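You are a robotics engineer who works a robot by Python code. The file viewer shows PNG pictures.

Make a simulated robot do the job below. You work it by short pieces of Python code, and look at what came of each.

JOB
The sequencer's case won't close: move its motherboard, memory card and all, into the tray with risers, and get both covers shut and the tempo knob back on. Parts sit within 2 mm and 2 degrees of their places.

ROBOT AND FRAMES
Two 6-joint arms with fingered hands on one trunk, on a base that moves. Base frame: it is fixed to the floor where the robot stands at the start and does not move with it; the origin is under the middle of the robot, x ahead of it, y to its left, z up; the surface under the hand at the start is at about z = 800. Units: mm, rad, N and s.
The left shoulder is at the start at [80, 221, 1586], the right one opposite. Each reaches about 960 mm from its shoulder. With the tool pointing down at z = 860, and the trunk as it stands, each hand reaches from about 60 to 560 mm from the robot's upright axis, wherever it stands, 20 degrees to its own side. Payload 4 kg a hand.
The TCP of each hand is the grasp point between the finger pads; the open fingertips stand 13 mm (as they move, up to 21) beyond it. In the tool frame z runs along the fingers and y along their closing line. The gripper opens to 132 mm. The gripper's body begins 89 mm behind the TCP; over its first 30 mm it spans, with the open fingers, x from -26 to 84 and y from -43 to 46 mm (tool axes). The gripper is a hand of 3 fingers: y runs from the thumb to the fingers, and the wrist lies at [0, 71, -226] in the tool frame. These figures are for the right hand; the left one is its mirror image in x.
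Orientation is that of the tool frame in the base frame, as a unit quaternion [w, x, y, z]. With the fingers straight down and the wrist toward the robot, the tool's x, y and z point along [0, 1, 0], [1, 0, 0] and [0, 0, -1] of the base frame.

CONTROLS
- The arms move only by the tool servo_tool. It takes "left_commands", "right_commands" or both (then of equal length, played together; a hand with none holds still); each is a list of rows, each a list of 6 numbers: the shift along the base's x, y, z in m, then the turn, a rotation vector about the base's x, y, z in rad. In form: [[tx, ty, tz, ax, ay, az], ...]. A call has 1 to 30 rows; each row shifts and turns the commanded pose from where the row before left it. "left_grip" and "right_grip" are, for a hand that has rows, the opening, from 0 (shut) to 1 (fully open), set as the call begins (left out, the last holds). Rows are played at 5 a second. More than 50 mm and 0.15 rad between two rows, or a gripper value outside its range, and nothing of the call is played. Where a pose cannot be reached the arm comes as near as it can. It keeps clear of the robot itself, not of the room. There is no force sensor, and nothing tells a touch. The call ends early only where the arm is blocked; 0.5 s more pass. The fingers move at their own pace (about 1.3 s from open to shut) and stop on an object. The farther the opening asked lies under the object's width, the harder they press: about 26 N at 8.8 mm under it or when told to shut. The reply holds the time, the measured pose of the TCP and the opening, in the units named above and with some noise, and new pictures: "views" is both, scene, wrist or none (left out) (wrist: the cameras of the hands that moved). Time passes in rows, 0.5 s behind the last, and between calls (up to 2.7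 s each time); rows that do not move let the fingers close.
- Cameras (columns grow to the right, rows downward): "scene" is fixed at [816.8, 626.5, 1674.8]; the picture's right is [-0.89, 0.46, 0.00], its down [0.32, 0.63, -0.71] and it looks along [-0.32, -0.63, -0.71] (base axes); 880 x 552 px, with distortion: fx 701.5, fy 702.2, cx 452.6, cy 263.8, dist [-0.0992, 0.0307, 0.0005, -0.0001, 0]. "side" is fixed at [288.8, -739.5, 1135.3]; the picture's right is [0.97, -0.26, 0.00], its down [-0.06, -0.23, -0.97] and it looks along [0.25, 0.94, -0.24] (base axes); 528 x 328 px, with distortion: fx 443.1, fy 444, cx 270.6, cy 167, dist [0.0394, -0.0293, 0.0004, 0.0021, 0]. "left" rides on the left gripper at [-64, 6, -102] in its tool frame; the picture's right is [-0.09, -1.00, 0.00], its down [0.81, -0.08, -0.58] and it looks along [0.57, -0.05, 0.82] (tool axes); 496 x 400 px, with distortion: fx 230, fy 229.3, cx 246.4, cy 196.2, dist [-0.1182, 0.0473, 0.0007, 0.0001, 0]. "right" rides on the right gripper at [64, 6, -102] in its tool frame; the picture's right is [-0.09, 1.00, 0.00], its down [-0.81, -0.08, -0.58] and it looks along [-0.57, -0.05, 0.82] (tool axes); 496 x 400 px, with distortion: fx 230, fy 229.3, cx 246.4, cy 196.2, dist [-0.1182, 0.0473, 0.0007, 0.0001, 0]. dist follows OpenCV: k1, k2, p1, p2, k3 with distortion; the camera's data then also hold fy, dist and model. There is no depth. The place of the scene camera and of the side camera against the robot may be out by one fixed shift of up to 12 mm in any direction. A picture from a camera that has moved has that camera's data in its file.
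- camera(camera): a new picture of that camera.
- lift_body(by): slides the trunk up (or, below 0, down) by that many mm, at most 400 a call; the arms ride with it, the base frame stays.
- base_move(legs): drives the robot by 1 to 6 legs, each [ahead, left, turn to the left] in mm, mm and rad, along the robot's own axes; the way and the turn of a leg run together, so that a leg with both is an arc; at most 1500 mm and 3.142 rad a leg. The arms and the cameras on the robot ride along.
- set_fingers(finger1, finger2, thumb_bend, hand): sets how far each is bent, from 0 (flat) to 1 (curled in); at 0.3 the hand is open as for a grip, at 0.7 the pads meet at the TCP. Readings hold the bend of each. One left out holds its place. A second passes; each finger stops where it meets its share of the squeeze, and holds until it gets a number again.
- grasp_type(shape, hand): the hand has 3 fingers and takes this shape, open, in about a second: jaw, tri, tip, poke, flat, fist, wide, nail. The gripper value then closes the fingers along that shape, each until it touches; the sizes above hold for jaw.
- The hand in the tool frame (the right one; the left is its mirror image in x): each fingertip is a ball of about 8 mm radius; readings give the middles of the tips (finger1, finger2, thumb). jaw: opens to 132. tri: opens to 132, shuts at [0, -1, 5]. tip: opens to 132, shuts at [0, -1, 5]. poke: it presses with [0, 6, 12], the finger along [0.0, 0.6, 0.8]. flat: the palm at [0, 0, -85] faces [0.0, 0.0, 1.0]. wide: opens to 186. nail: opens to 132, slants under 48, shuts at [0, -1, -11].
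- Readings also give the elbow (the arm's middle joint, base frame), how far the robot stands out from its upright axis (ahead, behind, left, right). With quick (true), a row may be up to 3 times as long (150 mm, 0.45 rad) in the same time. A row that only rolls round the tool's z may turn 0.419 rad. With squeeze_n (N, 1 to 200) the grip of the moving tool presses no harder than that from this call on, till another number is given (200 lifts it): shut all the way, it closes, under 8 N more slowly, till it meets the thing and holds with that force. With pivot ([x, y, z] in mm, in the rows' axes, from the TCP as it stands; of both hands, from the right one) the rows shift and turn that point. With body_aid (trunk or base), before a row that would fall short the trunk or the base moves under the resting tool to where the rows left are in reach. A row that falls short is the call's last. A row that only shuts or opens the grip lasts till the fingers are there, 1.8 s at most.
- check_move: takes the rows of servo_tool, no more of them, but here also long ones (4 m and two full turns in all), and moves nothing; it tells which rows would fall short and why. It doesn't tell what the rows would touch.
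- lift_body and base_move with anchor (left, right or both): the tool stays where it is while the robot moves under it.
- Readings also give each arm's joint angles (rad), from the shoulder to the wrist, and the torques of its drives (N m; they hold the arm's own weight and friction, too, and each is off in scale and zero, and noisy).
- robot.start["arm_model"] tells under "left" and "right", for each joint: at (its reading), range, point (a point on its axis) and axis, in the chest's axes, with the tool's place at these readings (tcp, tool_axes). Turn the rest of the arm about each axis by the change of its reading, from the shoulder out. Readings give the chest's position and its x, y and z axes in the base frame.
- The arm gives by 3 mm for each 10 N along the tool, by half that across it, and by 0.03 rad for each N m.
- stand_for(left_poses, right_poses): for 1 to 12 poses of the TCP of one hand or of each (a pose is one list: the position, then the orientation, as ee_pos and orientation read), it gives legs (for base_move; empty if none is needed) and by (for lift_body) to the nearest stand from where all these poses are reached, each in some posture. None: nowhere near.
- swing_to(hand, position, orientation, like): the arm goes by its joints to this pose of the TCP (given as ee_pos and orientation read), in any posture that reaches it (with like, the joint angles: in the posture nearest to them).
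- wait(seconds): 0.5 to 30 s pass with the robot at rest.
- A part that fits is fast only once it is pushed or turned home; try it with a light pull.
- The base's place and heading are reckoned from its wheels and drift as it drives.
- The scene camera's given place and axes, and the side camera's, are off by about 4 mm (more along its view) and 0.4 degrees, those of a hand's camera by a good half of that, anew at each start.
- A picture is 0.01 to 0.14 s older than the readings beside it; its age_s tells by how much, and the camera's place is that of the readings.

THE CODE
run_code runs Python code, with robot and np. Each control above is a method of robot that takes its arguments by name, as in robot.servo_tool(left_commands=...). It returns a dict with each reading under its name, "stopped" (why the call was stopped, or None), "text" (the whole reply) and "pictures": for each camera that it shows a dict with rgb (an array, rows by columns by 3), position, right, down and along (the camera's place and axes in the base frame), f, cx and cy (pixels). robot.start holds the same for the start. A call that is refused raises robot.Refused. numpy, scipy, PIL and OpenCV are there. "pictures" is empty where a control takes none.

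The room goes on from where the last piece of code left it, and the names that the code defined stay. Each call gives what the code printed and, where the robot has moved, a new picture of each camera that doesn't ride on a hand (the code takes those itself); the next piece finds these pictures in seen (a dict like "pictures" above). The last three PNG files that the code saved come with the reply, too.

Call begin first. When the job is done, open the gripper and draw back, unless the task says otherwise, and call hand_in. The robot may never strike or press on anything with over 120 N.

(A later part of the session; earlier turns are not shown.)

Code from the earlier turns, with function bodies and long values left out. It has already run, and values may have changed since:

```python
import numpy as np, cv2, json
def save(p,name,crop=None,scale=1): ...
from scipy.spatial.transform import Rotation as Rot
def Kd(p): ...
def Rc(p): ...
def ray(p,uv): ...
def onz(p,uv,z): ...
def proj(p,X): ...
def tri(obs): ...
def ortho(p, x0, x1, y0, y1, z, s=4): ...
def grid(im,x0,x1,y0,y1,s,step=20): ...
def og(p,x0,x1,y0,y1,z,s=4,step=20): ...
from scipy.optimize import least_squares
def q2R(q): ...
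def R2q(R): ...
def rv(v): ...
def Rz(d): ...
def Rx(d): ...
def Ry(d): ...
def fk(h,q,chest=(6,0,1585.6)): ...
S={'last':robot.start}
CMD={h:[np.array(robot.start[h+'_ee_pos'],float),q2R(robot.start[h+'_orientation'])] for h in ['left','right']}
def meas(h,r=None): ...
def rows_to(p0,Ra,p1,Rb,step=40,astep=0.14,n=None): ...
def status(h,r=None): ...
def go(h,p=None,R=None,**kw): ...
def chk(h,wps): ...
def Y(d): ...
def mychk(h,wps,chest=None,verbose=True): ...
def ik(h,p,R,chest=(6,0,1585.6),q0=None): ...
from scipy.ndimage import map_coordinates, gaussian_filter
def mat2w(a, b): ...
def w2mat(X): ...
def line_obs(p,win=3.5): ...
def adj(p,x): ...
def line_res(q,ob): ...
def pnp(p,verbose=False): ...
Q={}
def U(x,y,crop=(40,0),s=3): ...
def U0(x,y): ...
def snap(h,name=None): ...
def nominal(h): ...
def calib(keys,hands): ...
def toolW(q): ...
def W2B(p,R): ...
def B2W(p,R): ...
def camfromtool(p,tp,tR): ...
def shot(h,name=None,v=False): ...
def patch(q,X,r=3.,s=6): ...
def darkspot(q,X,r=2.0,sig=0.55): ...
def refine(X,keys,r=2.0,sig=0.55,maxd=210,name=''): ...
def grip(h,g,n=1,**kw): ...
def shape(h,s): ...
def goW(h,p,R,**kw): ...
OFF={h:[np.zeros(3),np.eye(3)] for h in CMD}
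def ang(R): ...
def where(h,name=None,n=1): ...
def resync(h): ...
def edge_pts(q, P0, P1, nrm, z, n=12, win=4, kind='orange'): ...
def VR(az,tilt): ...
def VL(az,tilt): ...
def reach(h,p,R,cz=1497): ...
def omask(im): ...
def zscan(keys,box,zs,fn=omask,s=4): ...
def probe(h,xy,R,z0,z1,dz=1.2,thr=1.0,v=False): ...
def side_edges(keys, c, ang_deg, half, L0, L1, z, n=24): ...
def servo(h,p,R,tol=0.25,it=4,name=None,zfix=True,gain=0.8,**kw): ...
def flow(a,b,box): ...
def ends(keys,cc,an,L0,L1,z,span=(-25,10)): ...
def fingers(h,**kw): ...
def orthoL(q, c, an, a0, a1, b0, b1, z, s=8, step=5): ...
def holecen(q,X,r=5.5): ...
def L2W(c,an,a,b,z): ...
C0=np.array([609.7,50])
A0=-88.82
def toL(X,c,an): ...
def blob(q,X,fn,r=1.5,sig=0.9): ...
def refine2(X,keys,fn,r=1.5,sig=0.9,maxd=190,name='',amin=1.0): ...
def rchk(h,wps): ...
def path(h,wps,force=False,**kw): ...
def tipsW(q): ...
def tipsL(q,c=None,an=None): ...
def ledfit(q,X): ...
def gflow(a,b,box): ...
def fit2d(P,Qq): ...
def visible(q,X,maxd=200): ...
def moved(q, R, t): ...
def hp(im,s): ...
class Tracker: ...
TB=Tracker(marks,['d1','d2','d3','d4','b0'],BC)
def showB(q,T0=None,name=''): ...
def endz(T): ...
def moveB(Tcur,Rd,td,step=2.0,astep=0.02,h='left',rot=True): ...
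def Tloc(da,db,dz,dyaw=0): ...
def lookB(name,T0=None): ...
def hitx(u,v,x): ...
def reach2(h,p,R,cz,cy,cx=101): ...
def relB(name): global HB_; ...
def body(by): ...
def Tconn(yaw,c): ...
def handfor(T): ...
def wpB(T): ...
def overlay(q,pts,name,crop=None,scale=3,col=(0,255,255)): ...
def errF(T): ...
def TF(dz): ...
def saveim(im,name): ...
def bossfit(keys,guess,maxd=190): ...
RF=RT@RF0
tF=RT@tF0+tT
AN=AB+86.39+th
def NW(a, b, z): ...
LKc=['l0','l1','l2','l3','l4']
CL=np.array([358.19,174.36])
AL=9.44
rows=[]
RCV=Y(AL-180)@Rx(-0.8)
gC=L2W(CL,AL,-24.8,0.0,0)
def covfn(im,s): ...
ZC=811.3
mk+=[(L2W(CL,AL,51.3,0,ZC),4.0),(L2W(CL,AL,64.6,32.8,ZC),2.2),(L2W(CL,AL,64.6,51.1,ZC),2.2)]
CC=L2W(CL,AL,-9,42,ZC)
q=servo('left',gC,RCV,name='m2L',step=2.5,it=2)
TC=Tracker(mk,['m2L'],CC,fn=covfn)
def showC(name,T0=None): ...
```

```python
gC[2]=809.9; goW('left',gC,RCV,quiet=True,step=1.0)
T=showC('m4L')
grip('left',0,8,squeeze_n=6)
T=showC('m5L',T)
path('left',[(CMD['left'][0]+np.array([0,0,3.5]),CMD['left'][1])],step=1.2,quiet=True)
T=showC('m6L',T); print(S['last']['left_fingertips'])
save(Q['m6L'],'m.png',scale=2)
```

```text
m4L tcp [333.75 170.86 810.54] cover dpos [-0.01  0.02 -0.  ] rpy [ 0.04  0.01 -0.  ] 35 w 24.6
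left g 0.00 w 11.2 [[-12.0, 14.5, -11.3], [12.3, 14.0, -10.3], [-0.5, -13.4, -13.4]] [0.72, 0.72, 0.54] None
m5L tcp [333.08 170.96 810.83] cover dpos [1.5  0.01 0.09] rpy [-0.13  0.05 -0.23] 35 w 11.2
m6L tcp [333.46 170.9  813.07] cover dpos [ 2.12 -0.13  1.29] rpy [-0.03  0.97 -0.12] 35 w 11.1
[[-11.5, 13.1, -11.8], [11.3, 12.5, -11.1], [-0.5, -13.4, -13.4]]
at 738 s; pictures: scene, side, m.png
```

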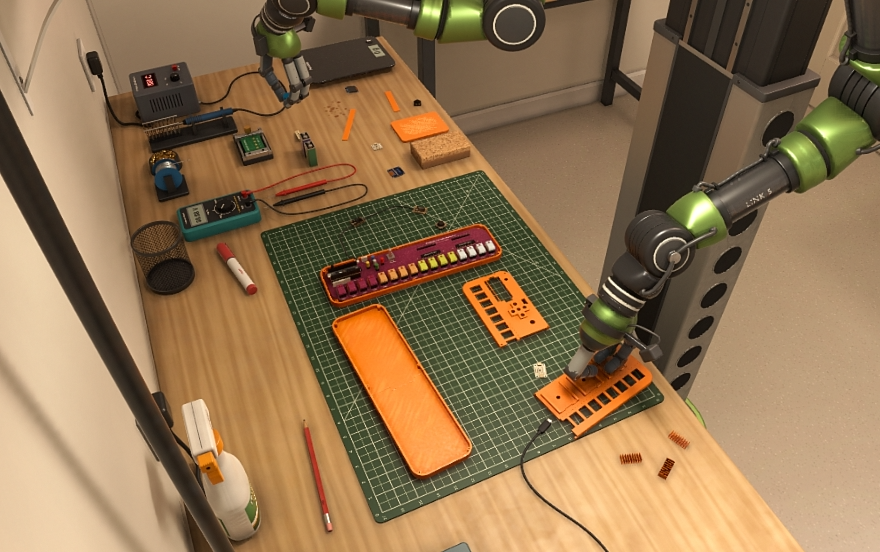

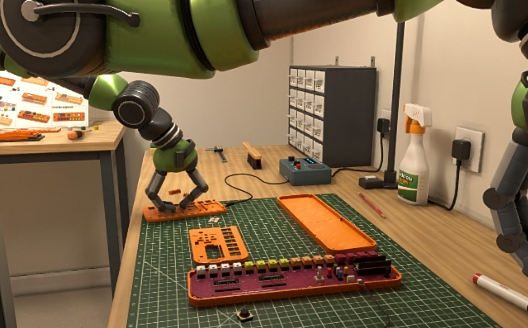

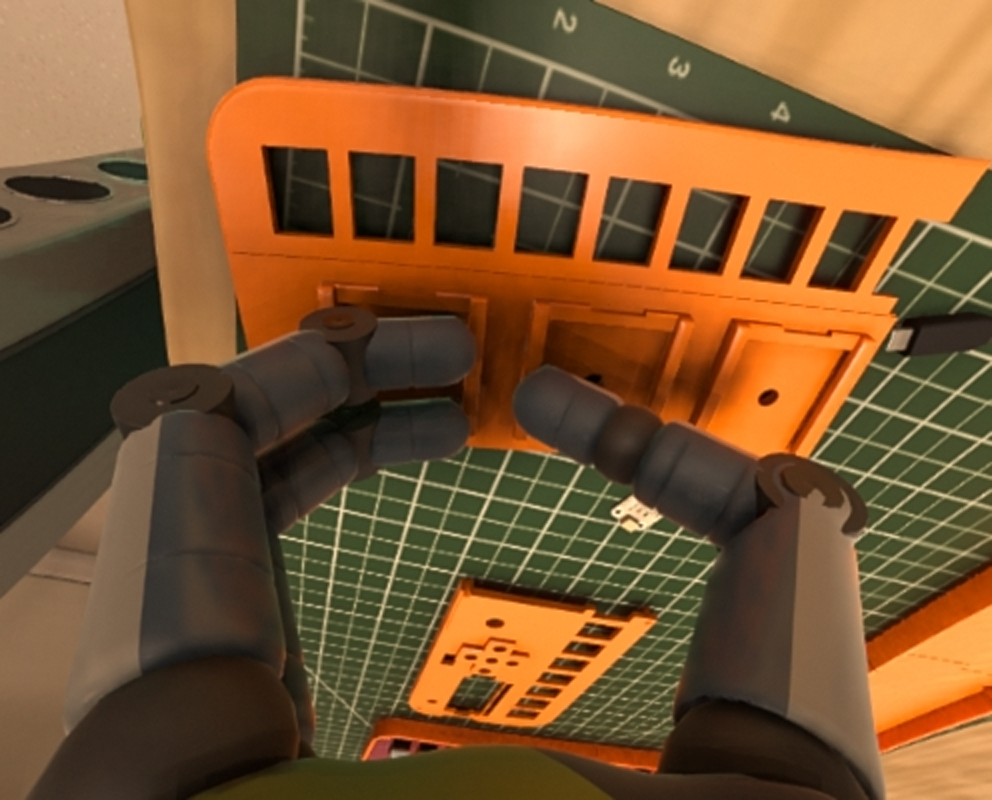

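```python
def up(T,dz): return T[0],T[1]+np.array([0,0,dz])
path('left',[(CMD['left'][0]+np.array([0,0,2]),CMD['left'][1])],step=1.0,quiet=True)
T=showC('m7L',up(T,2)); print(S['last']['left_fingertips'])
path('left',[(CMD['left'][0]+np.array([0,0,2]),CMD['left'][1])],step=1.0,quiet=True)
T=showC('m8L',up(T,2)); print(S['last']['left_fingertips'])
for i in range(2):
    r=robot.wait(seconds=4); S['last']=r
    T=showC('m9L',T); print(S['last']['left_fingertips'])
```

```text
m7L tcp [333.58 170.02 815.07] cover dpos [ 2.11 -1.    2.82] rpy [-0.31  2.15 -0.09] 35 w 11.1
[[-11.5, 13.1, -11.8], [11.3, 12.5, -11.1], [-0.5, -13.4, -13.4]]
m8L tcp [333.32 170.13 816.74] cover dpos [ 1.83 -0.86  4.53] rpy [-0.24  1.83 -0.09] 35 w 11.1
[[-11.5, 13.1, -11.8], [11.3, 12.5, -11.1], [-0.5, -13.4, -13.4]]
m9L tcp [333.33 170.11 816.71] cover dpos [ 1.48 -0.87  5.02] rpy [-0.29 -2.07 -0.03] 35 w 9.8
[[-12.1, 13.8, -10.0], [12.2, 14.1, -10.0], [-0.5, -13.4, -13.4]]
m9L tcp [333.35 170.13 816.7 ] cover dpos [ 2.35 -0.87  3.8 ] rpy [-0.5   2.39 -0.09] 35 w 9.9
[[-12.4, 12.1, -10.7], [12.6, 12.7, -11.5], [0.1, -13.6, -12.5]]
at 749 s; pictures: scene, side
```

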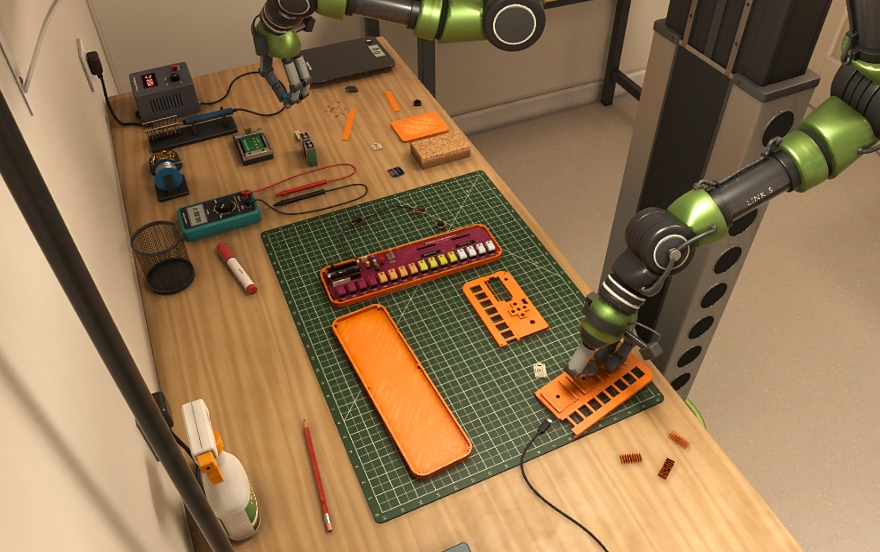

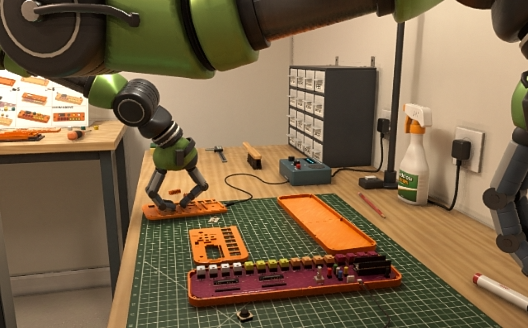

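```python
gC[2]=810.6; goW('left',gC,RCV,quiet=True,step=1.2)
T=showC('n0L',(np.eye(3),np.array([2.,0,0])))
grip('left',0.17,3)
T=showC('n1L',T)
g2=T[0]@np.r_[gC[:2],ZC]+T[1]; g2[2]=809.9
g2[:2]+=(L2W(CL,AL,-1.5,0,0)-L2W(CL,AL,0,0,0))[:2]*0
goW('left',g2,RCV,quiet=True,step=1.0)
T=showC('n2L',T)
grip('left',0.062,8,squeeze_n=20)
T=showC('n3L',T)
for i in range(2):
    path('left',[(CMD['left'][0]+np.array([0,0,3]),CMD['left'][1])],step=1.0,quiet=True)
    T=showC('n4L',up(T,2.5)); print(S['last']['left_fingertips'])
for i in range(5):
    r=robot.wait(seconds=2.5); S['last']=r
    T=showC('n5L',T); print(S['last']['left_fingertips'])
```

```text
n0L tcp [333.61 170.26 811.77] cover dpos [ 2.29 -0.77  0.04] rpy [-0.16  0.04 -0.17] 35 w 10.1
left g 0.17 w 21.7 [[-11.5, 18.8, -9.9], [12.6, 19.5, -11.3], [-0.1, -20.1, -12.3]] [0.69, 0.69, 0.48] None
n1L tcp [333.67 170.25 811.37] cover dpos [ 2.26 -0.77 -0.01] rpy [-0.08 -0.02 -0.14] 35 w 21.7
n2L tcp [336.03 170.26 810.53] cover dpos [ 2.29 -0.77 -0.03] rpy [-0.04 -0.02 -0.14] 35 w 21.2
left g 0.06 w 12.0 [[-11.6, 13.0, -11.3], [12.6, 14.0, -10.9], [0.3, -12.5, -13.7]] [0.72, 0.72, 0.53] None
n3L tcp [335.92 170.32 811.23] cover dpos [ 4.11 -0.77 -0.03] rpy [-0.02 -0.   -0.03] 35 w 12.0
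n4L tcp [336.6  170.09 813.  ] cover dpos [ 4.9  -1.12  1.16] rpy [-0.09  0.93 -0.01] 35 w 11.4
[[-11.6, 13.0, -11.3], [12.6, 13.7, -11.5], [0.0, -12.9, -13.4]]
n4L tcp [336.1  170.43 816.16] cover dpos [ 4.61 -0.74  3.79] rpy [-0.4   1.47 -0.04] 34 w 11.3
[[-11.6, 13.0, -11.3], [12.6, 13.7, -11.5], [0.0, -12.9, -13.4]]
n5L tcp [336.16 170.42 816.15] cover dpos [ 4.66 -0.77  3.71] rpy [-0.31  1.41 -0.03] 34 w 11.3
[[-11.6, 13.0, -11.3], [12.6, 13.7, -11.5], [0.0, -12.9, -13.4]]
n5L tcp [336.15 170.42 816.15] cover dpos [ 4.66 -0.76  3.79] rpy [-0.44  1.49 -0.05] 34 w 11.3
[[-11.6, 13.0, -11.3], [12.6, 13.7, -11.5], [0.0, -12.9, -13.4]]
n5L tcp [336.16 170.41 816.14] cover dpos [ 4.68 -0.73  4.16] rpy [-0.05  1.19 -0.12] 35 w 11.2
[[-11.6, 13.0, -11.3], [12.6, 13.7, -11.5], [0.0, -12.9, -13.4]]
n5L tcp [336.16 170.42 816.15] cover dpos [ 4.68 -0.73  4.16] rpy [ 0.    1.17 -0.12] 35 w 11.2
[[-11.6, 13.0, -11.3], [12.6, 13.7, -11.5], [0.0, -12.9, -13.4]]
n5L tcp [336.15 170.42 816.15] cover dpos [ 4.67 -0.73  4.17] rpy [-0.03  1.18 -0.12] 35 w 11.2
[[-11.6, 13.0, -11.3], [12.6, 13.7, -11.5], [0.0, -12.9, -13.4]]
at 772 s; pictures: scene, side
```

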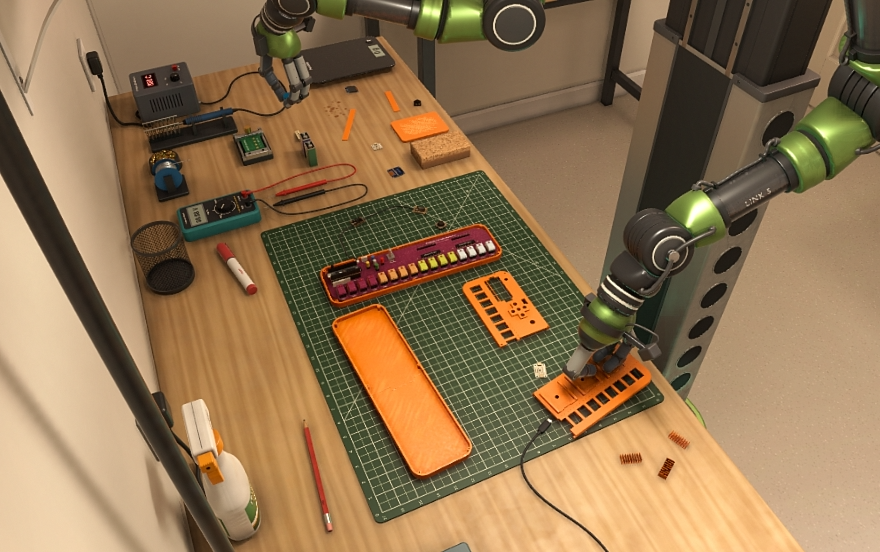

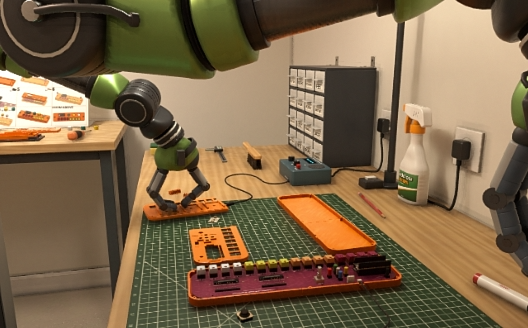

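```python
TBN=TB.fit(Q['j5'],RF,tF)
TB6=TB.fit(Q['j6'],RF,tF)
# actual board frame in the new tray (level)
yawB=np.degrees(Rot.from_matrix(TBN[0]).as_rotvec())[2]
RBn=Rz(yawB); cB=TBN[0]@L2W(C0,A0,-75,7.8,815.35)+TBN[1]; tBn=np.r_[cB[:2],813.85]-RBn@L2W(C0,A0,-75,7.8,815.35)
def BW(a,b,z):
    P=RBn@L2W(C0,A0,a,b,815.35)+tBn; P[2]=z; return P
CN=BW(0,0,0)[:2]; ANb=A0+yawB
print(CN,ANb)
ims=[orthoL(Q['j5'],CN,ANb,-150,-60,5,40,z,14,5) for z in (813.85,820.5,826.7)]
saveim(np.vstack(ims),'o.png')
ims=[orthoL(Q['j6'],CN,ANb,-20,70,5,40,z,14,5) for z in (813.85,820.5,826.7)]
saveim(np.vstack(ims),'o2.png')
print(toL(Q['j5']['position'],CN,ANb),toL(Q['j6']['position'],CN,ANb))
```

```text
[ 484.2397936  -163.19842166] -4.160853260822151
[-147.50908064  -17.42670269] [  9.99797154 -12.33558626]
at 772 s; pictures: o.png, o2.png
```

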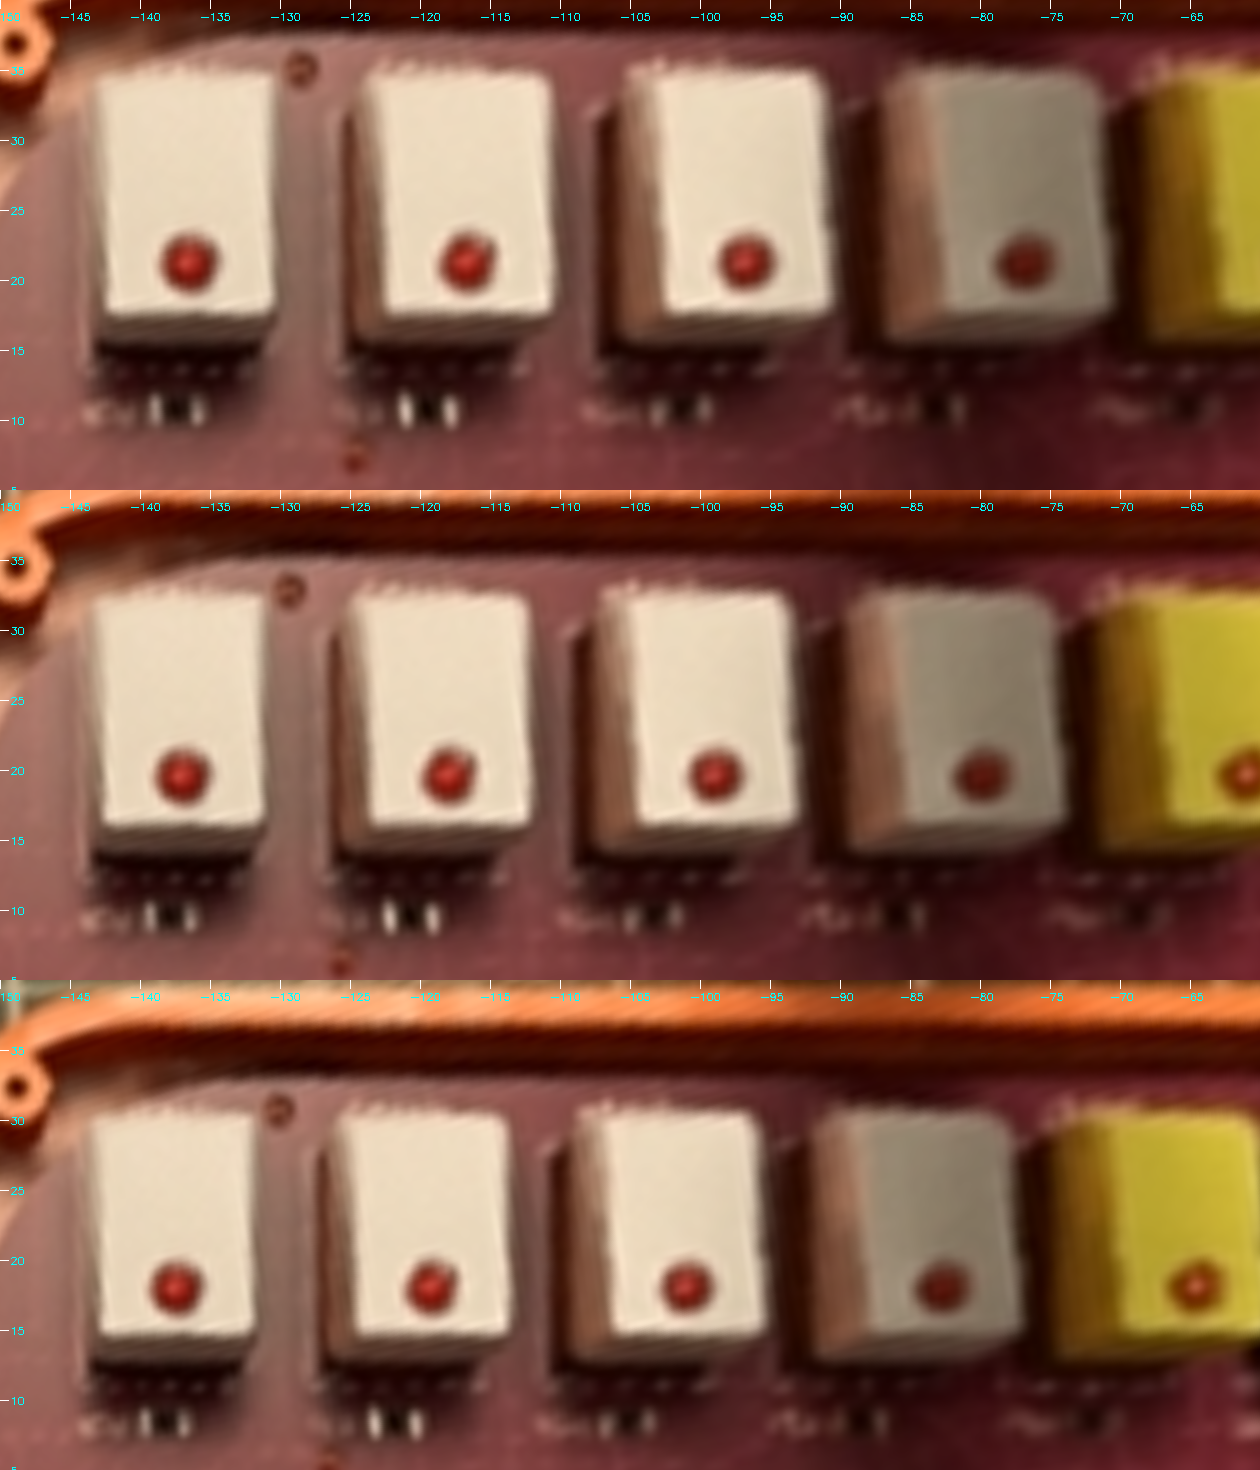

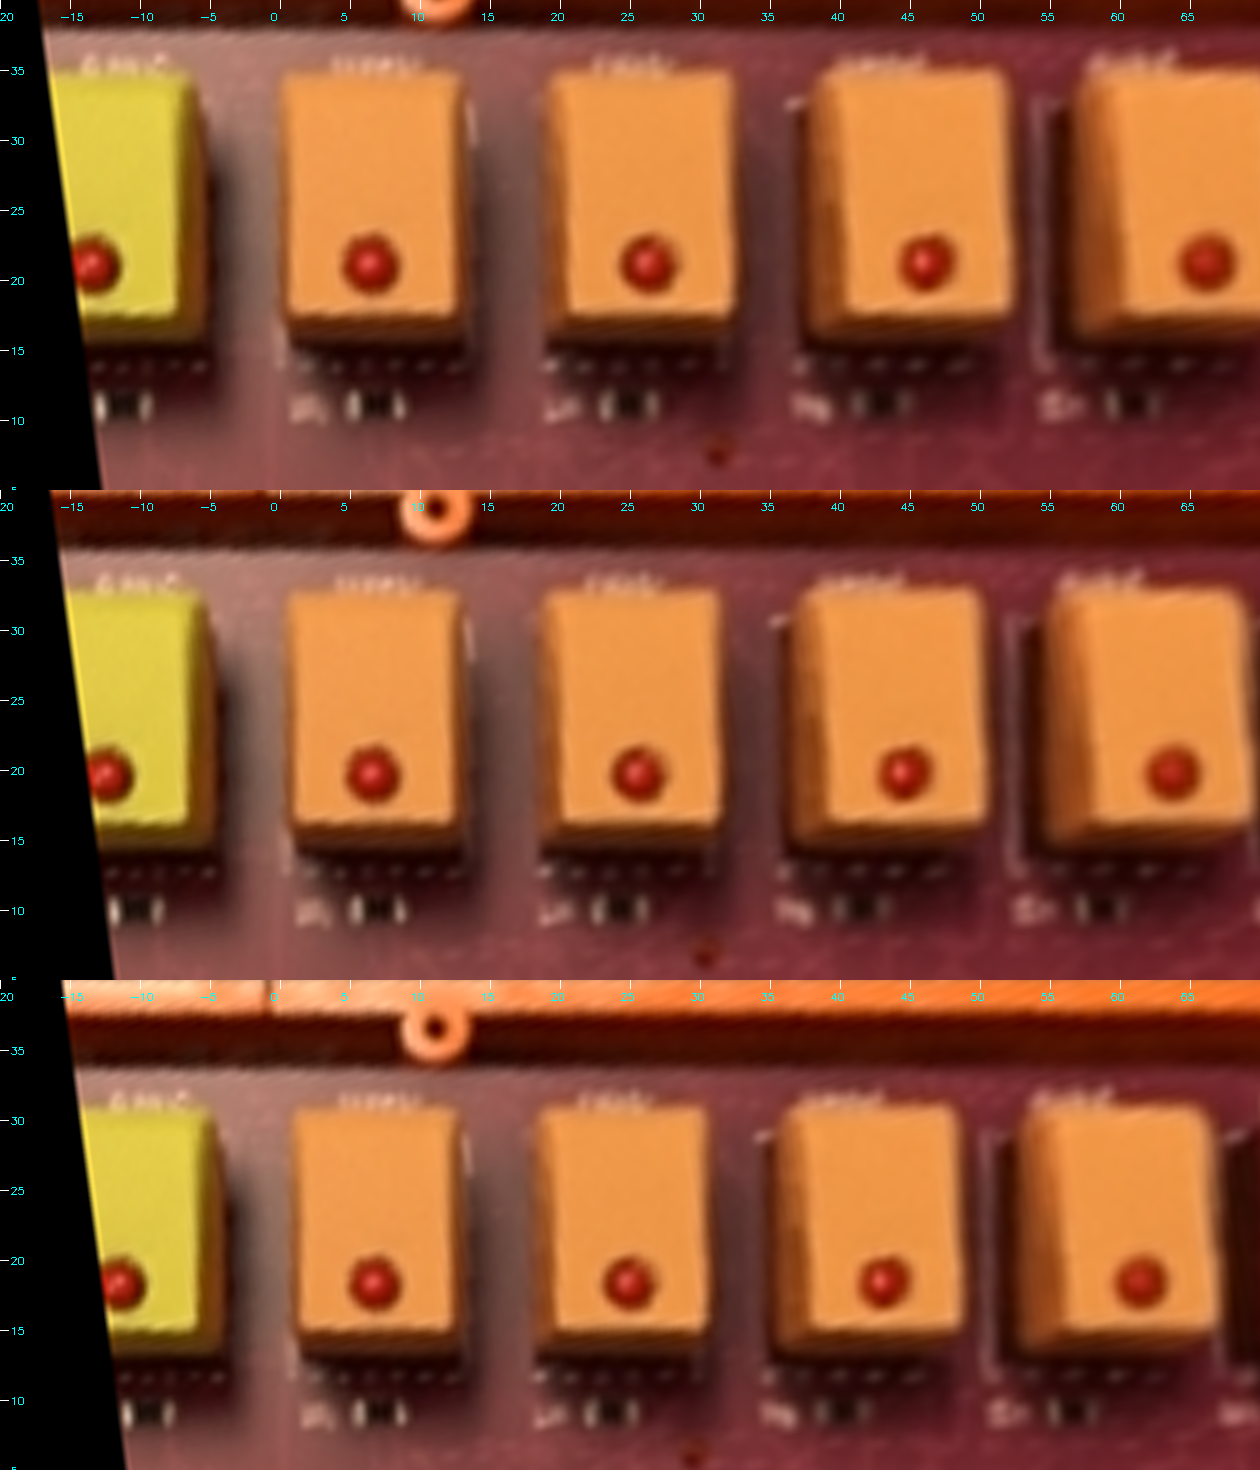

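```python
OC=np.r_[CL,ZC]
def TCov(origin,an,z):
    R=Rz(an-AL); return R,np.r_[origin[:2],z]-R@OC
oB=L2W(CN,ANb,-64.95,-18.9,0); aB=ANb+0.08
oT=NW(-64.95,-18.9,0); aT=AN
print(oB,aB,oT,aT)
class Held:
    def __init__(s,tr,T,q,h='left',gp=None):
        s.tr=tr; s.h=h; p,R=toolW(q); s.H=(R.T@T[0],R.T@(T[1]-p)); s.H0=s.H; s.T=T; s.gp=gp
    def look(s,name,tgt=None):
        q=shot(s.h,name); p,R=toolW(q)
        T=s.tr.fit(q,R@s.H[0],R@s.H[1]+p)
        if T is None or s.tr.last[0]<0.35*len(s.tr.m): raise RuntimeError('track doubtful %s'%(s.tr.last,))
        s.H=(R.T@T[0],R.T@(T[1]-p)); s.T=T
        d=np.degrees(Rot.from_matrix(s.H[0]@s.H0[0].T).as_rotvec()); dp=(s.H[0]@s.gp+s.H[1])-(s.H0[0]@s.gp+s.H0[1])
        msg='%s t %.1f tcp %s inhand %s %s n %d grid %s w %.1f'%(name,S['last']['t'],p.round(1),dp.round(2),d.round(2),s.tr.last[0],q['ok'],S['last'][s.h+'_grip_width'])
        if tgt is not None:
            c=s.tr.c; s.e=(T[0]@c+T[1])-(tgt[0]@c+tgt[1]); s.w=np.degrees(Rot.from_matrix(T[0]@tgt[0].T).as_rotvec())
            msg+='\n     err %s rot %s'%(s.e.round(2),s.w.round(2))
        print(msg); return T
    def wp(s,T):
        Rh=T[0]@s.H[0].T; p,R=W2B(T[1]-Rh@s.H[1],Rh); return (p+OFF[s.h][0],OFF[s.h][1]@R)
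    def move(s,tgt,step=2.5,astep=0.02,g=1.0,gr=1.0):
        R,t=s.T; c=s.tr.c
        dR=rv(gr*Rot.from_matrix(tgt[0]@R.T).as_rotvec()); cur=R@c+t; des=tgt[0]@c+tgt[1]
        des=cur+(des-cur)*np.array([g,g,1])
        p,Rh=CMD[s.h]; o=OFF[s.h][0]
        return path(s.h,[(dR@(p-o-cur)+des+o,dR@Rh)],step=step,astep=astep,quiet=True)
HC=Held(TC,T,Q['n5L'],gp=np.r_[gC[:2],ZC])
path('left',[(CMD['left'][0]+np.array([0,0,30]),CMD['left'][1])],step=5,quiet=True)
HC.look('o0')
path('left',[HC.wp(TCov((385,0),3,848)),HC.wp(TCov(oB,aB,848))],step=14,astep=0.02,quiet=True)
HC.look('o1',TCov(oB,aB,848))
HC.move(TCov(oB,aB,840))
HC.look('o2',TCov(oB,aB,840))
save(Q['o2'],'m.png',scale=2)
```

```text
[ 418.08966032 -177.33604405    0.        ] -4.080853260822151 [ 418.45855465 -178.13940194    0.        ] -3.8071254235644165
o0 t 774.3 tcp [335.8 170.5 846.2] inhand [-0.01 -0.02  0.68] [ 0.19 -0.35 -0.05] n 33 grid True w 11.2
o1 t 780.3 tcp [ 390.7 -174.2  848. ] inhand [-0.07  0.02  4.63] [-0.55 -4.95  0.06] n 28 grid True w 11.2
     err [-0.29  0.58 -1.94] rot [ 4.5   0.49 -0.31]
o2 t 781.7 tcp [ 390.8 -174.7  846. ] inhand [-0.1  -0.07  5.04] [-0.16 -5.51  0.01] n 29 grid True w 11.2
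     err [-0.49  0.02  1.34] rot [ 0.72 -0.39  0.32]
at 782 s; pictures: scene, side, m.png
```

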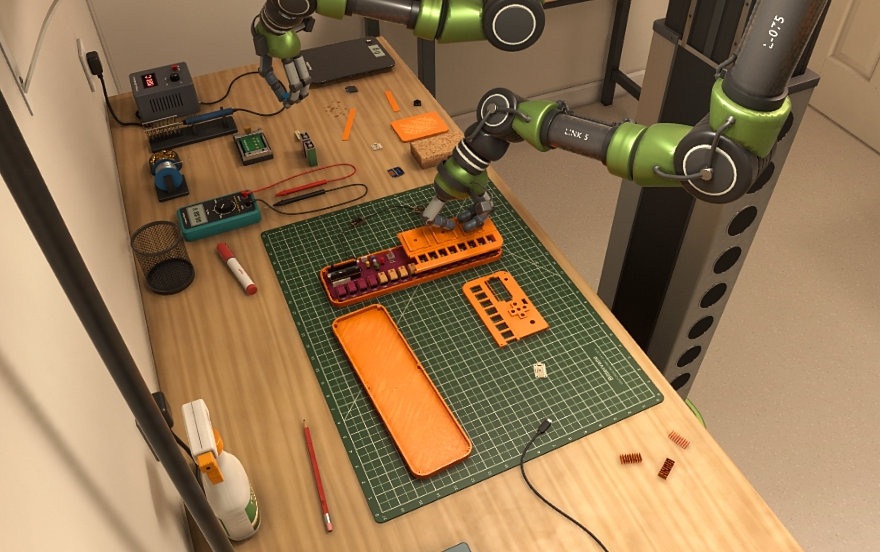

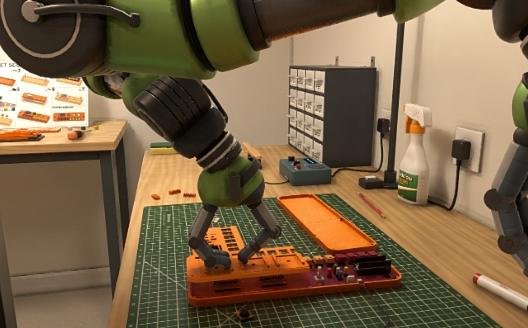

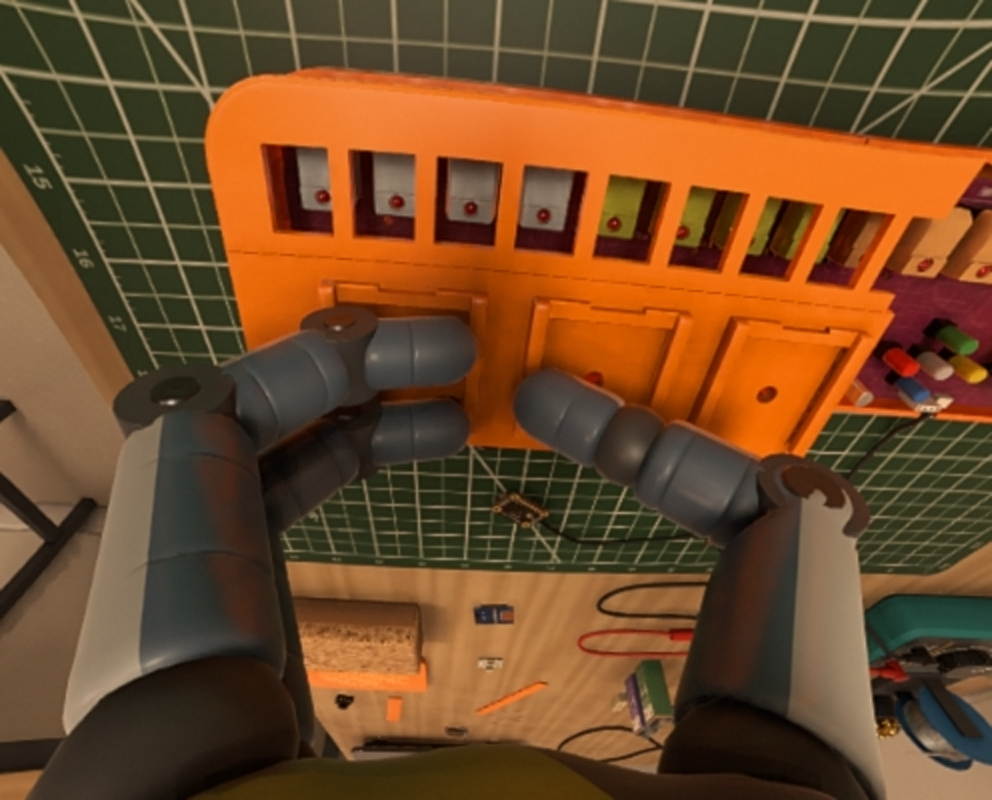

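```python
class EdgeTr:
    # samples: (X, n, t) in reference W coords; n points from the bright face outward
    def __init__(s,samples,centre,ch=lambda im:im[...,0]):
        s.m=samples; s.c=np.array(centre,float); s.ch=ch; s.bias=np.zeros(len(samples)); s.use=np.ones(len(samples),bool)
    def meas(s,q,R,t,w,off=None):
        img=s.ch(np.asarray(q['rgb']).astype('f4')); out=[]
        u=np.arange(-w-0.8,w+0.81,0.1); v=np.linspace(-1.6,1.6,7)
        for i,(X,n,tg) in enumerate(s.m):
            X=X+n*s.bias[i]
            P=(X+u[:,None,None]*n+v[None,:,None]*tg).reshape(-1,3)@R.T+t
            uv=proj(q,P)
            if uv[:,0].min()<2 or uv[:,0].max()>img.shape[1]-3 or uv[:,1].min()<2 or uv[:,1].max()>img.shape[0]-3: out.append((np.nan,0)); continue
            pr=map_coordinates(img,[uv[:,1],uv[:,0]],order=1).reshape(len(u),-1).mean(1)
            g=-np.gradient(gaussian_filter(pr,2.0))*10
            sub=g[8:-8]; j=sub.argmax()
            if j in(0,len(sub)-1): out.append((np.nan,0)); continue
            k=j+8; d=0.5*(g[k-1]-g[k+1])/(g[k-1]-2*g[k]+g[k+1]-1e-9)
            out.append((u[k]+0.1*d,g[k]))
        return np.array(out)
    def learn(s,q,R=np.eye(3),t=np.zeros(3),w=1.2,thr=20):
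        o=s.meas(q,R,t,w); s.use=np.isfinite(o[:,0])&(o[:,1]>thr); s.bias=np.where(s.use,np.nan_to_num(o[:,0]),0); print('edges',s.use.sum(),'of',len(s.m),'bias rms',np.sqrt(np.mean(s.bias[s.use]**2)).round(2))
    def fit(s,q,R=np.eye(3),t=np.zeros(3),wins=(2.0,1.0,0.7),thr=15,prior=None):
        for w in wins:
            o=s.meas(q,R,t,w); ok=s.use&np.isfinite(o[:,0])&(o[:,1]>thr); I=np.where(ok)[0]
            if len(I)<10: print('edges lost'); return None
            X=np.array([s.m[i][0]+s.m[i][1]*s.bias[i] for i in I]); N=np.array([s.m[i][1] for i in I]); Tg=np.array([s.m[i][2] for i in I])
            E=proj(q,(X+N*o[I,0:1])@R.T+t); tt=proj(q,(X+N*o[I,0:1]+Tg)@R.T+t)-E; nn=np.c_[-tt[:,1],tt[:,0]]; nn/=np.linalg.norm(nn,axis=1)[:,None]
            c0=R@s.c+t; Ra=R.copy()
            def un(x): Rn=rv(x[3:])@Ra; return Rn,c0+x[:3]-Rn@s.c
            def f(x):
                Rn,tn=un(x); r_=((proj(q,X@Rn.T+tn)-E)*nn).sum(1)
                return r_ if prior is None else np.r_[r_,prior(Rn,tn)]
            so=least_squares(f,np.zeros(6),loss='cauchy',f_scale=0.25,x_scale=[1,1,1,.01,.01,.01]); R,t=un(so.x)
        s.last=(len(I),round(float(np.median(np.abs(so.fun))),3)); s.res=(I,so.fun)
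        return R,t
def seg(c,an,z,p0,p1,nloc,n):
    Rl=Rz(an); p0=np.array(p0,float);p1=np.array(p1,float); tg=(p1-p0)/np.linalg.norm(p1-p0)
    return [(L2W(c,an,*(p0+(p1-p0)*(k+.5)/n),z),Rl@np.r_[nloc,0.],Rl@np.r_[tg,0.]) for k in range(n)]
def rect(c,an,z,a0,a1,b0,b1,n=2,m=1.5):
    return seg(c,an,z,(a0,b0+m),(a0,b1-m),(1,0),n)+seg(c,an,z,(a1,b0+m),(a1,b1-m),(-1,0),n)+seg(c,an,z,(a0+m,b0),(a1-m,b0),(0,1),n)+seg(c,an,z,(a0+m,b1),(a1-m,b1),(0,-1),n)
sm=[]
for i in range(8):
    ac=-72.3+17.97*i; sm+=rect(CL,AL,ZC,ac-6.75,ac+6.75,32.9,51.1)
sm+=seg(CL,AL,ZC,(-32,-26),(-14,-26),(0,-1),6)+seg(CL,AL,ZC,(62,-26),(72,-26),(0,-1),4)
sm+=seg(CL,AL,ZC,(-91.3,14),(-91.3,42),(-1,0),8)+seg(CL,AL,ZC,(75.4,-22),(75.4,26),(1,0),12)+seg(CL,AL,ZC,(64.6,35),(64.6,49),(1,0),2)
EC=EdgeTr(sm,CC); EC.learn(Q['m2L'])
HC2=None
for k,Tg in [('n3L',(np.eye(3),np.array([4.,0,0]))),('n5L',None),('o0',None),('o1',None),('o2',None)]:
    q=Q[k]; p,R=toolW(q)
    if Tg is None: Tg=(R@Hh[0],R@Hh[1]+p)
    T=EC.fit(q,*Tg); Hh=(R.T@T[0],R.T@(T[1]-p))
    gp=np.r_[L2W(CL,AL,-24.8,0,0)[:2],ZC]
    print(k,EC.last,'grasp pt in hand',(Hh[0]@gp+Hh[1]).round(2),'rot',np.degrees(Rot.from_matrix(Hh[0]@RCV).as_rotvec()).round(2))
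```

```text
edges 93 of 96 bias rms 0.19
n3L (90, 0.076) grasp pt in hand [ 0.45 -1.92 -0.13] rot [ 0.12 -0.06  0.08]
n5L (90, 0.073) grasp pt in hand [ 0.42 -2.21  0.28] rot [-0.95 -0.12  0.17]
o0 (78, 0.085) grasp pt in hand [ 0.42 -2.24  0.29] rot [-1.06 -0.14  0.18]
o1 (83, 0.089) grasp pt in hand [ 0.39 -2.21  0.35] rot [-1.33 -0.1   0.2 ]
o2 (88, 0.093) grasp pt in hand [ 0.37 -2.22  0.31] rot [-1.39 -0.1   0.2 ]
at 782 s; pictures: none, as the robot has not moved
```

```python
HC=Held(EC,T,Q['o2'],gp=gp)
tg=TCov(oB,aB,840)
HC.look('o3',tg)
HC.move(tg); HC.look('o4',tg)
tg=TCov(oB,aB,834)
HC.move(tg,g=0.8); HC.look('o5',tg)
save(Q['o5'],'m.png',scale=2)
sd=robot.camera(camera='side')['pictures']['side']
save(sd,'sd.png',crop=(170,220,450,328),scale=5)
```

```text
o3 t 782.0 tcp [ 390.8 -174.7  845.9] inhand [ 0. -0. -0.] [-0.  0.  0.] n 88 grid True w 11.2
     err [-0.56  0.23  2.22] rot [-4.74  0.26  0.24]
o4 t 783.8 tcp [ 391.4 -175.6  840. ] inhand [ 0.03  0.01 -0.03] [-0.02  0.08  0.02] n 85 grid True w 11.2
     err [ 0.42 -0.72 -0.31] rot [-0.08  0.06 -0.32]
o5 t 784.9 tcp [ 391.3 -175.3  835.4] inhand [ 0.  0. -0.] [-0.05  0.02  0.02] n 89 grid True w 11.2
     err [-0.01 -0.15  1.05] rot [0.03 0.17 0.17]
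at 785 s; pictures: scene, side, m.png, sd.png
```

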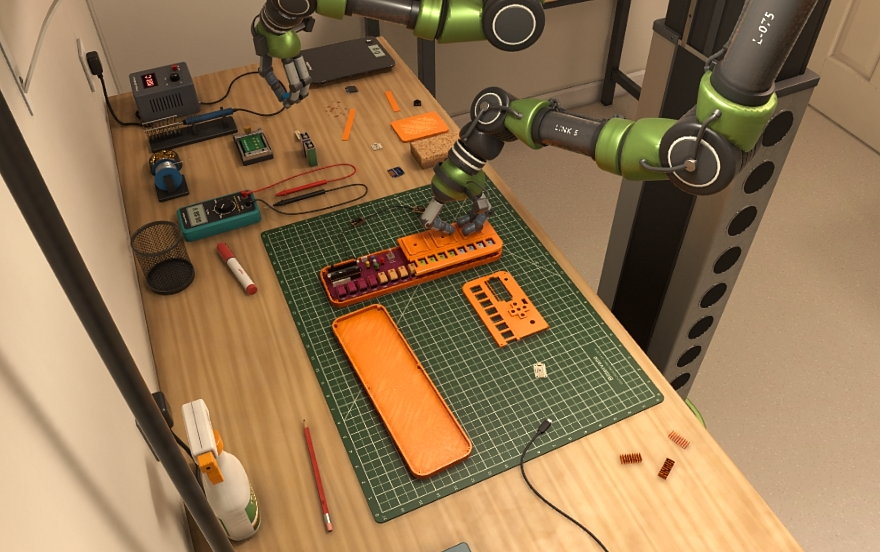

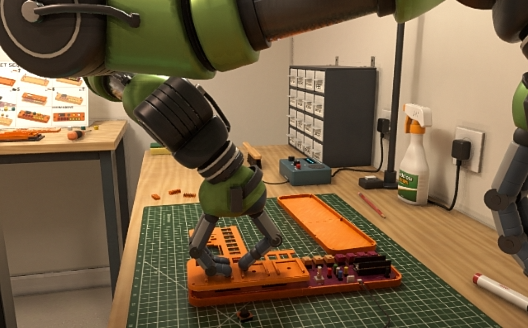

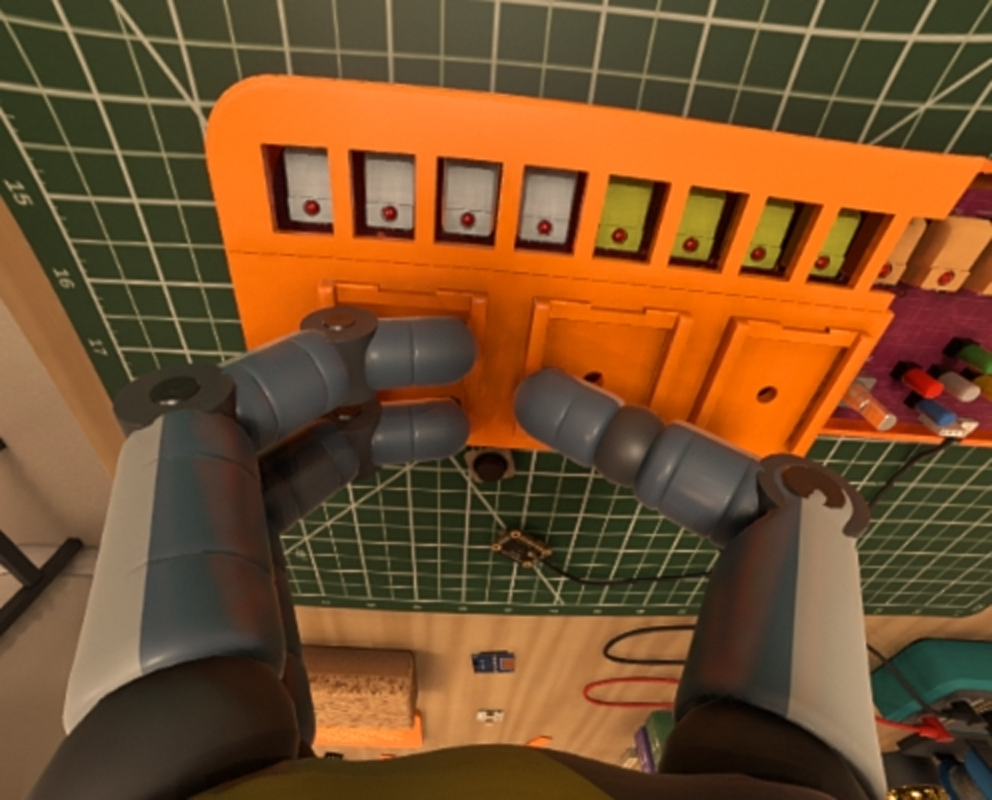

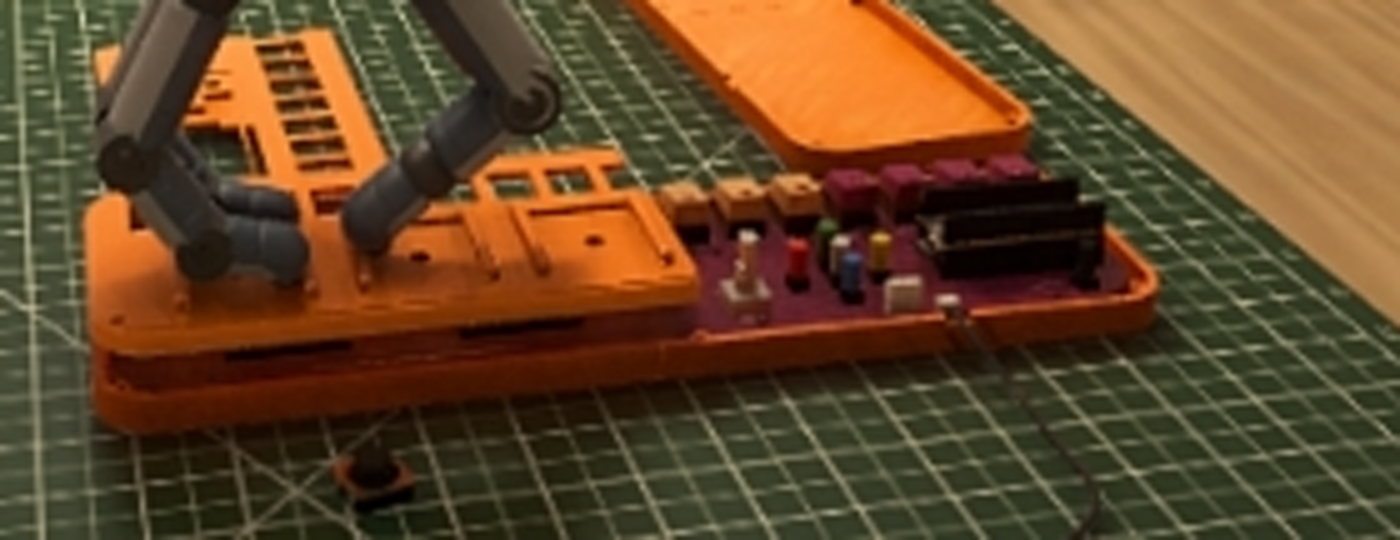

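```python
for i,z in enumerate((832,829.5,827.2)):
    tg=TCov(oB,aB,z)
    HC.move(tg,g=0.5,gr=0.5,step=1.5); HC.look('p%d'%i,tg)
    dp=(HC.H[0]@gp+HC.H[1])-(HC.H0[0]@gp+HC.H0[1]); dr=np.degrees(Rot.from_matrix(HC.H[0]@HC.H0[0].T).as_rotvec())
    if np.abs(dp).max()>0.4 or np.abs(dr).max()>0.6: break
save(Q['p%d'%i],'m.png',scale=2)
sd=robot.camera(camera='side')['pictures']['side']
save(sd,'sd.png',crop=(170,220,450,328),scale=5)
```

```text
p0 t 786.0 tcp [ 391.7 -175.1  832.2] inhand [ 0.01 -0.    0.12] [0.03 0.03 0.  ] n 86 grid True w 11.2
     err [ 0.36 -0.01 -0.26] rot [-0.16 -0.27  0.22]
p1 t 787.0 tcp [ 391.6 -175.6  829.5] inhand [-0.    0.02  0.01] [-0.03  0.13  0.02] n 91 grid True w 11.2
     err [ 0.27 -0.48 -0.44] rot [-0.23 -0.2   0.18]
p2 t 788.0 tcp [ 391.2 -175.1  827. ] inhand [ 0.01 -0.05 -0.04] [-0.14  0.05  0.  ] n 88 grid True w 11.2
     err [-0.04  0.05 -0.52] rot [0.14 0.45 0.21]
at 788 s; pictures: scene, side, m.png, sd.png
```

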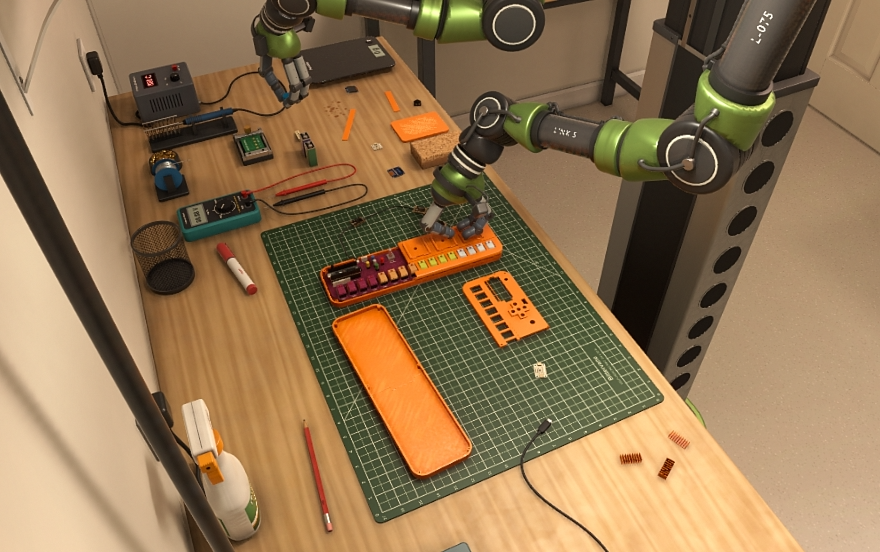

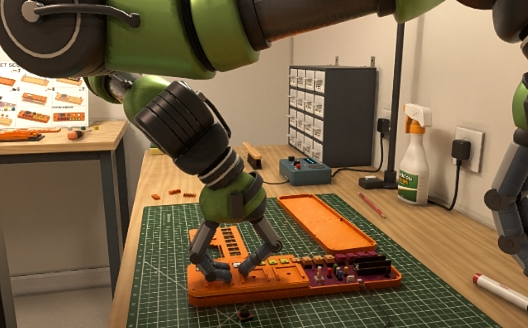

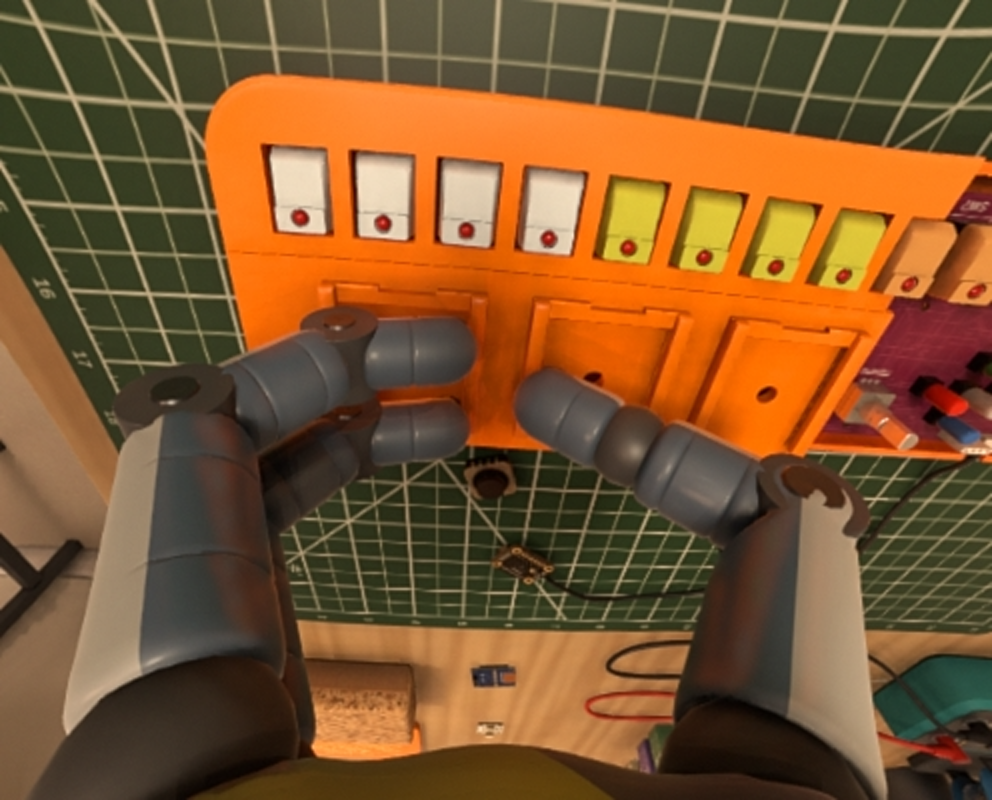

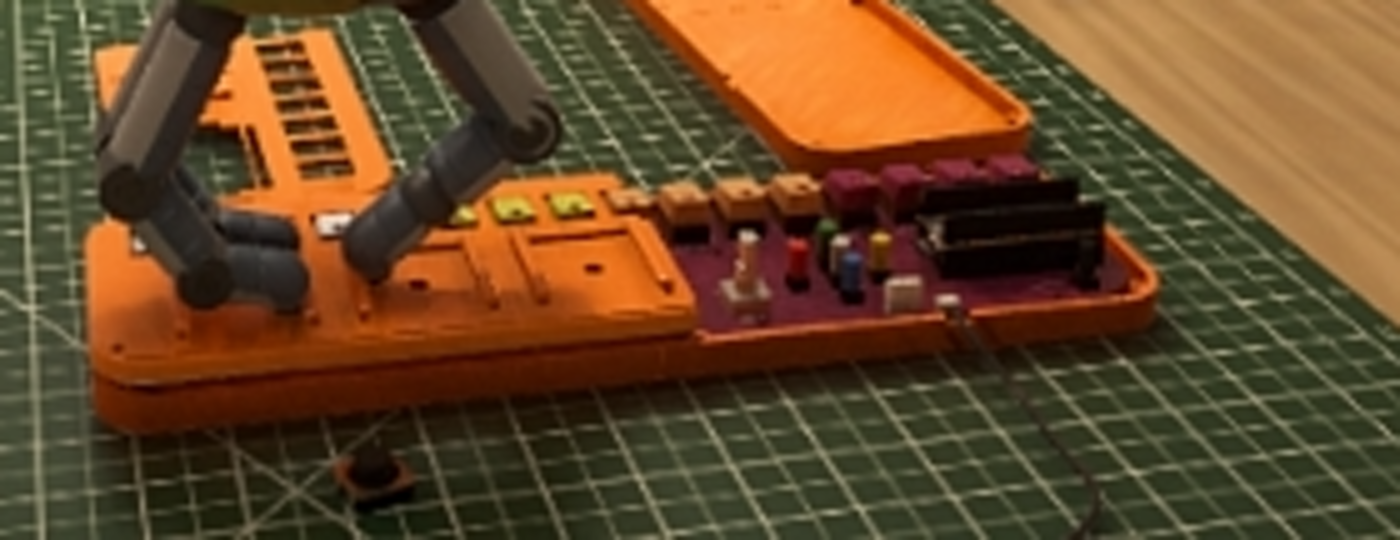

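```python
for i,z in enumerate((826.2,825.2,824.2)):
    tg=TCov(oT,aT,z)
    HC.move(tg,g=0.7,gr=0.6,step=1.0); HC.look('q%d'%i,tg)
    if HC.e[2]>0.7: break
save(Q['q%d'%i],'m.png',scale=2)
sd=robot.camera(camera='side')['pictures']['side']
save(sd,'sd.png',crop=(170,220,450,328),scale=5)
```

```text
q0 t 788.8 tcp [ 391.4 -175.6  826.3] inhand [-0.07  0.26 -0.12] [ 1.83 -0.09  0.1 ] n 89 grid True w 11.1
     err [-0.26  0.43  0.56] rot [-0.02 -1.92 -0.17]
q1 t 790.1 tcp [ 392.1 -176.   824.7] inhand [-0.12  0.29 -0.12] [ 1.75  0.08 -0.02] n 81 grid True w 11.1
     err [ 0.38  0.11 -0.46] rot [-0.14 -0.93 -0.09]
q2 t 790.8 tcp [ 392.  -176.3  825. ] inhand [-0.14  0.33 -0.12] [2.11 0.05 0.06] n 81 grid True w 11.1
     err [ 0.31 -0.24  0.91] rot [ 0.16 -0.76 -0.18]
at 791 s; pictures: scene, side, m.png, sd.png
```

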